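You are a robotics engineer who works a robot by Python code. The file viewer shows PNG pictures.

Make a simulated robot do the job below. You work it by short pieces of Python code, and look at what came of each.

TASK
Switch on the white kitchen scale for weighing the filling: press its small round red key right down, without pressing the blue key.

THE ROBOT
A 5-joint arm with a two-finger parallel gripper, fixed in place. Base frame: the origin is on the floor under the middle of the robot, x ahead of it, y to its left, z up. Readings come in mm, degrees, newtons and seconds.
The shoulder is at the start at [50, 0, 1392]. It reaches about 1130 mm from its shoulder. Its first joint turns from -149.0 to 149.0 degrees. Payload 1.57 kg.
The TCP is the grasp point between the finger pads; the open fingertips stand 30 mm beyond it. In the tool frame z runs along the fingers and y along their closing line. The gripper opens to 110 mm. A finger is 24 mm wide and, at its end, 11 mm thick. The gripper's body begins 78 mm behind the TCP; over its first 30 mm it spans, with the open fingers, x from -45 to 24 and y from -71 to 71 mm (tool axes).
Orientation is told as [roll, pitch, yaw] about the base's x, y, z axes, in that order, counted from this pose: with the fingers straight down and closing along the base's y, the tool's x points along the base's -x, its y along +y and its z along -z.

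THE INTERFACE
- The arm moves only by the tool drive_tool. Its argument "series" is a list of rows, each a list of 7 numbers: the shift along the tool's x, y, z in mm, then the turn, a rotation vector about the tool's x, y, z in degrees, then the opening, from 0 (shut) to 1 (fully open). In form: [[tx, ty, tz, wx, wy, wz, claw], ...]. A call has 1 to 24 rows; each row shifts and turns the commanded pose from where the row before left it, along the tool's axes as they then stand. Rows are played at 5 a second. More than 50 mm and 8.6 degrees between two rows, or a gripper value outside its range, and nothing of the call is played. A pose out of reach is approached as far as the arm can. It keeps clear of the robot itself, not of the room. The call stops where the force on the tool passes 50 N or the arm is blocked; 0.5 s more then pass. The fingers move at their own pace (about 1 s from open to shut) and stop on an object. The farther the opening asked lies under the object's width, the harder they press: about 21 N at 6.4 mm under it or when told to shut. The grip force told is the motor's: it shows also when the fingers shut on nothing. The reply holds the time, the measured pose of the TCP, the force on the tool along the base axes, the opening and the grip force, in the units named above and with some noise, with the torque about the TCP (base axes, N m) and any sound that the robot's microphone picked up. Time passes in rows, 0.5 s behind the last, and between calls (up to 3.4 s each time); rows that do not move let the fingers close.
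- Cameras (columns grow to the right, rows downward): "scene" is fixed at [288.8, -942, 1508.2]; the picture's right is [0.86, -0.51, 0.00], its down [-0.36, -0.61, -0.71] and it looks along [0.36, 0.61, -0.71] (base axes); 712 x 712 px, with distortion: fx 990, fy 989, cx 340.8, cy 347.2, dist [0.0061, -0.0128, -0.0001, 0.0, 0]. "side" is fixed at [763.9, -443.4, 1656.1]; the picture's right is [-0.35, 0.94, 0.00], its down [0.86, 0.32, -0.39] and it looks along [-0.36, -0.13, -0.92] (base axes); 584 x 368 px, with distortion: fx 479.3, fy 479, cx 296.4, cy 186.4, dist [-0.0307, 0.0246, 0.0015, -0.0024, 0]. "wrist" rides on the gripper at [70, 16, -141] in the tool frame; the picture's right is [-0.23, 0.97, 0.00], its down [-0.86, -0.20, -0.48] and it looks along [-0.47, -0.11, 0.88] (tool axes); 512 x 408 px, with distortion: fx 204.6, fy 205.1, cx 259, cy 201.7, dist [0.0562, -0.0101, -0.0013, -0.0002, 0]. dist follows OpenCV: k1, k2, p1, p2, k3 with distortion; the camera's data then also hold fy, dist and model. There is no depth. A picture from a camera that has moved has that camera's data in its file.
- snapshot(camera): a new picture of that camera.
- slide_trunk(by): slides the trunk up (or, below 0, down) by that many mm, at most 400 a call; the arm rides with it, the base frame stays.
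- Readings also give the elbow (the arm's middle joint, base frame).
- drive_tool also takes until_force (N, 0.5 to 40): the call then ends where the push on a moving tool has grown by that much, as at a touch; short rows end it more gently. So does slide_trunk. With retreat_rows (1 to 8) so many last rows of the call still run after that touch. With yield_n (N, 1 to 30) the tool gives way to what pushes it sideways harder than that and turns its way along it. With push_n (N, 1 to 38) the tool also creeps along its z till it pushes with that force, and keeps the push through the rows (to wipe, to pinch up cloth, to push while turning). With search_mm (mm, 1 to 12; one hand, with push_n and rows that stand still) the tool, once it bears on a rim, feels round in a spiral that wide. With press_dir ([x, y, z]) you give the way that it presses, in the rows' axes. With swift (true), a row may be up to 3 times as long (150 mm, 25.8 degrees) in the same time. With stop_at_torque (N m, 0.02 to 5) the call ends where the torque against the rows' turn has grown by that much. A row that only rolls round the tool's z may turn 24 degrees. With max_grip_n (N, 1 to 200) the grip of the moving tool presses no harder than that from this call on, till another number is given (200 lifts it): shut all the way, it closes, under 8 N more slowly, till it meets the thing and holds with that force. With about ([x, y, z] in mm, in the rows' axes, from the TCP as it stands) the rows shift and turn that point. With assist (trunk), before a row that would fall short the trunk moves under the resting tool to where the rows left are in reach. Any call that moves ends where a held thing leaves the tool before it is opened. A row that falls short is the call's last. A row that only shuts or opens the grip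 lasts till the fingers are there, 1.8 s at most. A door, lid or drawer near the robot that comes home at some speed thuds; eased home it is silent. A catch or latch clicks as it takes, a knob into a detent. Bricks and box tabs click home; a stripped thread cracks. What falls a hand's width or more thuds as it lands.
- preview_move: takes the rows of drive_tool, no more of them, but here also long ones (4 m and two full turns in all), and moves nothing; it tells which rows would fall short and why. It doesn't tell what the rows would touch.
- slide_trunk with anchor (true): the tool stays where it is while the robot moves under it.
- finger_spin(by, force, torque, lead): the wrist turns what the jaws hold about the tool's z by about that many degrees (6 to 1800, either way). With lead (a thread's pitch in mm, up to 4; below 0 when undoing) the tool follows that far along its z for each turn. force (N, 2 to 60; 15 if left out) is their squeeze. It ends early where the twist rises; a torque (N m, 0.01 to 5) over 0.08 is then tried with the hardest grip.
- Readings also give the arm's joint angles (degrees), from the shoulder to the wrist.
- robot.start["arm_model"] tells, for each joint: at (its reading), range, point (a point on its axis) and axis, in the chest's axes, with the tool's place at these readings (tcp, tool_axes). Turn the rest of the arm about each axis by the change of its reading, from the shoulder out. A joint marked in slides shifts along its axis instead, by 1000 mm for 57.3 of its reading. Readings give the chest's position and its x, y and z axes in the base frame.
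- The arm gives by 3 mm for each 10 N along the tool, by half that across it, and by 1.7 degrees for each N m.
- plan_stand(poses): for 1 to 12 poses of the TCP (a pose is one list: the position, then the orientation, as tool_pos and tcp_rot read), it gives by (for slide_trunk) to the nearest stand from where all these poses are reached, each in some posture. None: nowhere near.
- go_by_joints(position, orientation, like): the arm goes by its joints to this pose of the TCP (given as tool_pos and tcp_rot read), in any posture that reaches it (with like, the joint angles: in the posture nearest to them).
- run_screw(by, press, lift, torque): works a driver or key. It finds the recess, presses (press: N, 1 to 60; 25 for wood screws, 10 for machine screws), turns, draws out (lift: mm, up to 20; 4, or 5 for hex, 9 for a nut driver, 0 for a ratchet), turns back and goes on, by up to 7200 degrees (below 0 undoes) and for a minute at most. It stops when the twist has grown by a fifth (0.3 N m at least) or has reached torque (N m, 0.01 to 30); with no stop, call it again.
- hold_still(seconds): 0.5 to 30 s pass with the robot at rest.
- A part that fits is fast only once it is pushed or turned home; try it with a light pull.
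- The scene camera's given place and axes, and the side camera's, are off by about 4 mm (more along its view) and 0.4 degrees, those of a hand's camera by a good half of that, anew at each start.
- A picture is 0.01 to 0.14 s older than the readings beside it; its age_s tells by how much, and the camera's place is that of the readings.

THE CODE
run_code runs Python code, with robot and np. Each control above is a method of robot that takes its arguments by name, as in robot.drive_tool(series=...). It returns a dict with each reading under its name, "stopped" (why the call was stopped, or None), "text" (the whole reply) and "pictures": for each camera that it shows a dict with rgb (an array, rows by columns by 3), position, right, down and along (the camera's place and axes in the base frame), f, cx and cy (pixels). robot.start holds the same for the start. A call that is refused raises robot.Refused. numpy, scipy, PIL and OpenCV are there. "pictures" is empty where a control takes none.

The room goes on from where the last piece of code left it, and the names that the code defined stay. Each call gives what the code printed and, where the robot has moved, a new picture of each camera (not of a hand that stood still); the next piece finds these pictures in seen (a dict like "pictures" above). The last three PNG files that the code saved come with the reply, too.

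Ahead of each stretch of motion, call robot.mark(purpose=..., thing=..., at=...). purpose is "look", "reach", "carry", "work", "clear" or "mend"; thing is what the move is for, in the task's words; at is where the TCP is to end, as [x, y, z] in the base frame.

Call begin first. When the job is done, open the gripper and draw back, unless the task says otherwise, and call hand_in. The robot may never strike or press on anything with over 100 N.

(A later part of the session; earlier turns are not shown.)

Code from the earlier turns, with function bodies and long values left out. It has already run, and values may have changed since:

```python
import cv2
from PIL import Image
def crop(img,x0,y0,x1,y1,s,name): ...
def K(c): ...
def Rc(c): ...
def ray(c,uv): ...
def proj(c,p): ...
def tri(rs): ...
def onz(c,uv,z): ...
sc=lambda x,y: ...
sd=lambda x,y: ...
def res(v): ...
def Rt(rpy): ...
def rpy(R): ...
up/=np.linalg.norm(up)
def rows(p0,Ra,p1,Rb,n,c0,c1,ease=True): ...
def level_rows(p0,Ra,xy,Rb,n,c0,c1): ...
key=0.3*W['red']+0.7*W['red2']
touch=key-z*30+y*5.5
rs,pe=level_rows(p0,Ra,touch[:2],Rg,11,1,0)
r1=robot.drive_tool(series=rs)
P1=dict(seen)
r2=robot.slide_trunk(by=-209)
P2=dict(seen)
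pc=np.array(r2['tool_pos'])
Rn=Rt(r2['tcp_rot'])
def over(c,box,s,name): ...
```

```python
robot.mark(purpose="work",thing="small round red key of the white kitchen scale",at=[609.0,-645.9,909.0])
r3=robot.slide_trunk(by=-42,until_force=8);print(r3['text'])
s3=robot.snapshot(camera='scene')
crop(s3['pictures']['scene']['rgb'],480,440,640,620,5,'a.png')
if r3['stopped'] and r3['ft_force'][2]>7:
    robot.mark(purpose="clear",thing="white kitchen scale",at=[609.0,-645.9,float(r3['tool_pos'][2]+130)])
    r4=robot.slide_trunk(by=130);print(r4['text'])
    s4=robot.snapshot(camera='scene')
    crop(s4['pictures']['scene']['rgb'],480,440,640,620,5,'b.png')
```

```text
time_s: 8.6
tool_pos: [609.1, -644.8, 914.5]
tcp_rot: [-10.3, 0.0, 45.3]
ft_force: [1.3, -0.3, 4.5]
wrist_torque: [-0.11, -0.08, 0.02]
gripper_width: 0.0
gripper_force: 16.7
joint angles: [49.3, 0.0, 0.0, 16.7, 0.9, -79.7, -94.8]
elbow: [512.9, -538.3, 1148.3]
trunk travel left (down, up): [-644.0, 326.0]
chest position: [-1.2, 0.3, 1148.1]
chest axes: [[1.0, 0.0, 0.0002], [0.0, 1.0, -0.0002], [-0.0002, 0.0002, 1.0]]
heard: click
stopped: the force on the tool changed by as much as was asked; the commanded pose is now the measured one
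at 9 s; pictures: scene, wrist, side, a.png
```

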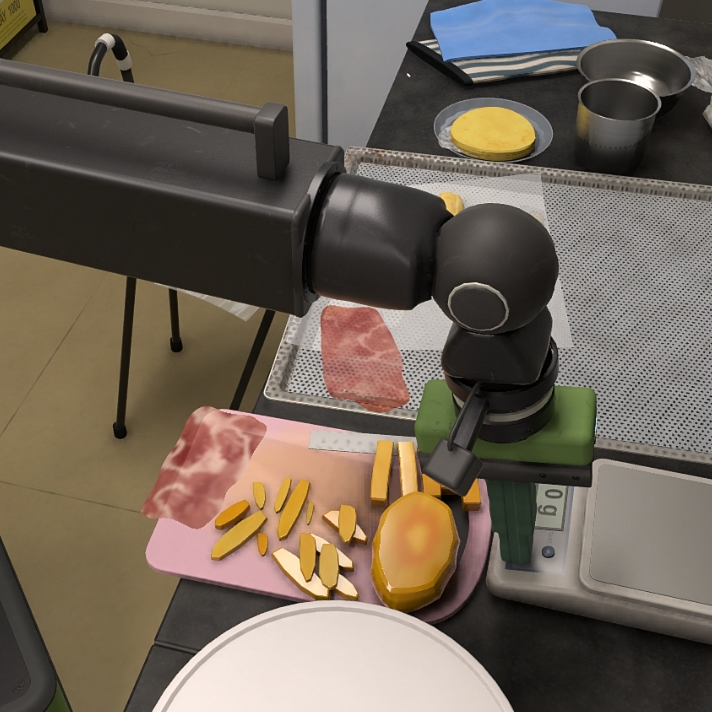

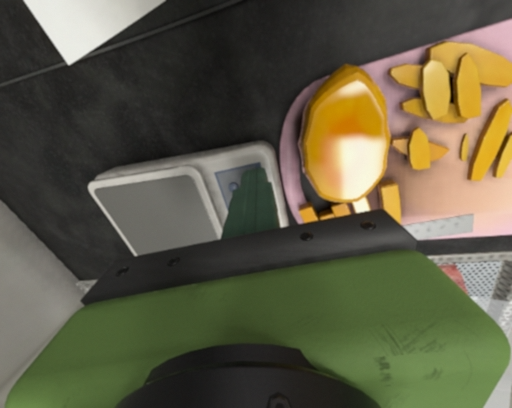

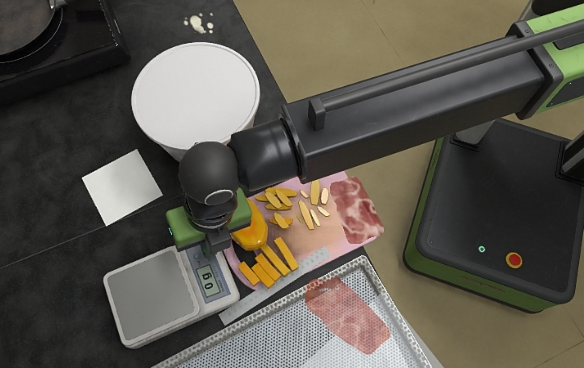

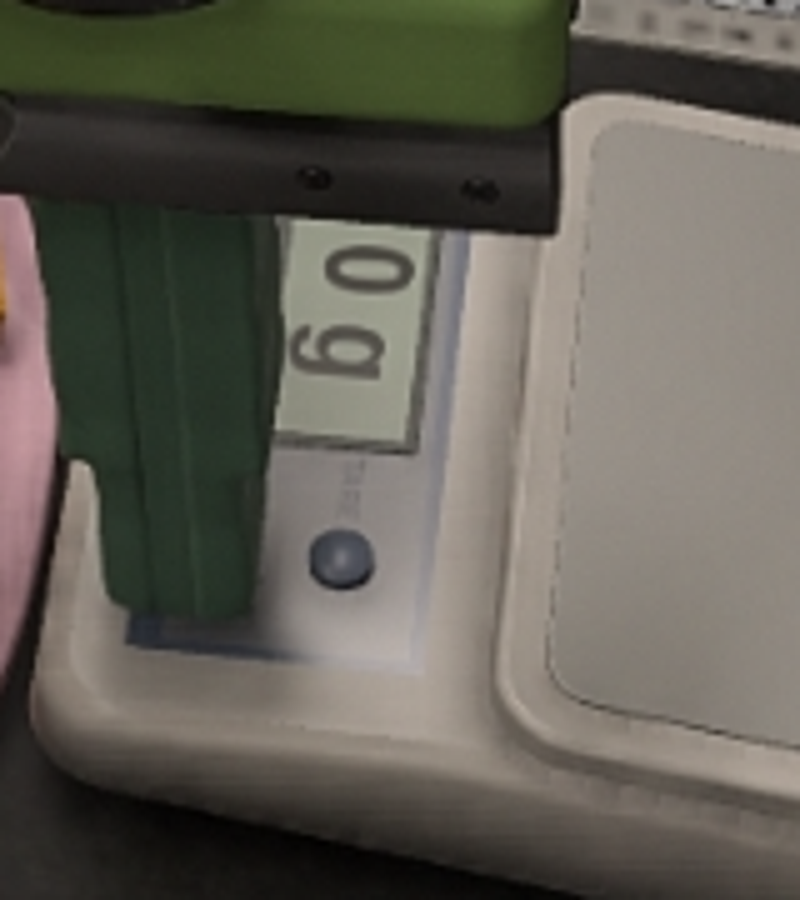

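```python
pb=np.array(r3['tool_pos'])+[0,0,130]-up*90
robot.mark(purpose="clear",thing="white kitchen scale",at=[float(v) for v in pb])
r4=robot.slide_trunk(by=130);print(r4['text'])
Rn=Rt(r4['tcp_rot'])
rs,pe=level_rows(np.array(r4['tool_pos']),Rn,pb[:2],Rn,6,0,1)
r5=robot.drive_tool(series=rs);print(r5['text'])
s5=robot.snapshot(camera='scene')
crop(s5['pictures']['scene']['rgb'],480,440,640,620,5,'a.png')
```

```text
time_s: 10.6
tool_pos: [608.6, -645.9, 1043.7]
tcp_rot: [-10.0, 0.0, 45.4]
ft_force: [-1.0, -0.1, -0.4]
wrist_torque: [0.01, 0.01, -0.01]
gripper_width: 0.0
gripper_force: 16.5
joint angles: [49.3, 0.0, 0.0, 16.8, 0.8, -80.1, -94.7]
elbow: [517.0, -539.2, 1278.6]
trunk travel left (down, up): [-774.0, 196.0]
chest position: [0.7, 0.6, 1277.4]
chest axes: [[1.0, 0.0, 0.0001], [0.0, 1.0, 0.0], [-0.0001, 0.0, 1.0]]
time_s: 12.3
tool_pos: [545.9, -581.6, 1045.0]
tcp_rot: [-10.2, 0.0, 45.5]
ft_force: [0.0, -0.4, 0.6]
wrist_torque: [-0.02, -0.02, -0.01]
gripper_width: 109.8
gripper_force: 0.1
joint angles: [49.8, 0.0, 0.0, 11.6, 0.9, -79.8, -95.3]
elbow: [451.8, -476.3, 1280.2]
joints allow a turn about the tool's z of: [260.0, -70.0]
trunk travel left (down, up): [-774.0, 196.0]
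chest position: [0.6, 0.6, 1277.3]
chest axes: [[1.0, 0.0, 0.0001], [0.0, 1.0, 0.0], [-0.0001, 0.0, 1.0]]
at 12 s; pictures: scene, wrist, side, a.png
```

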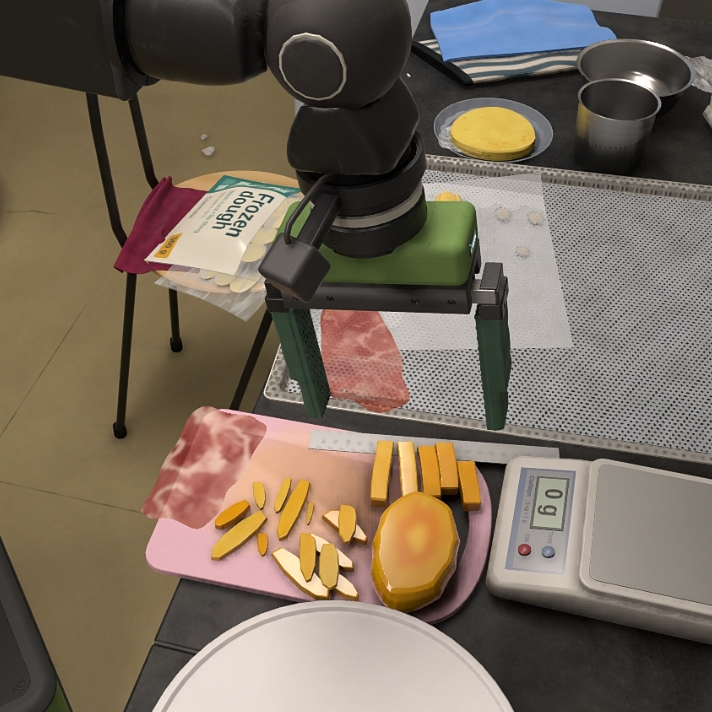

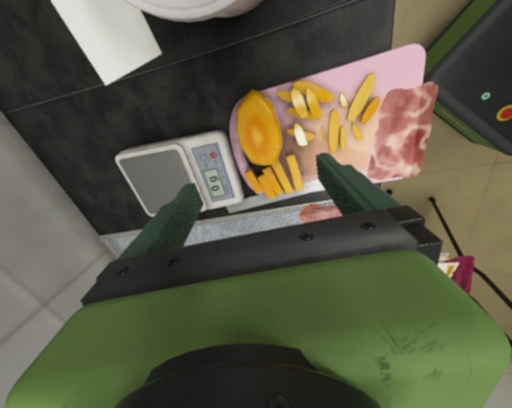

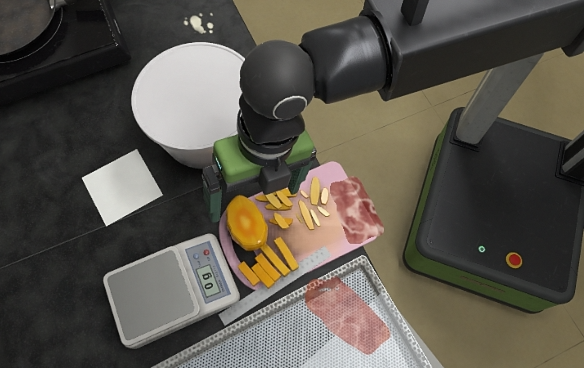

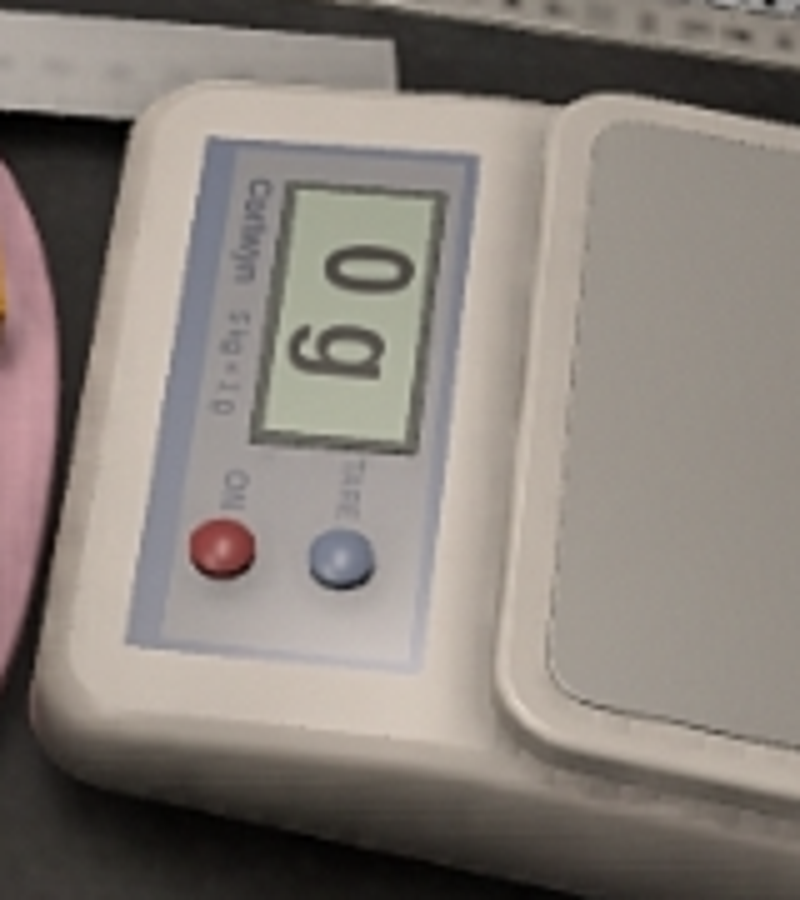

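Request:
hand_in()

```text
Handed in.
```

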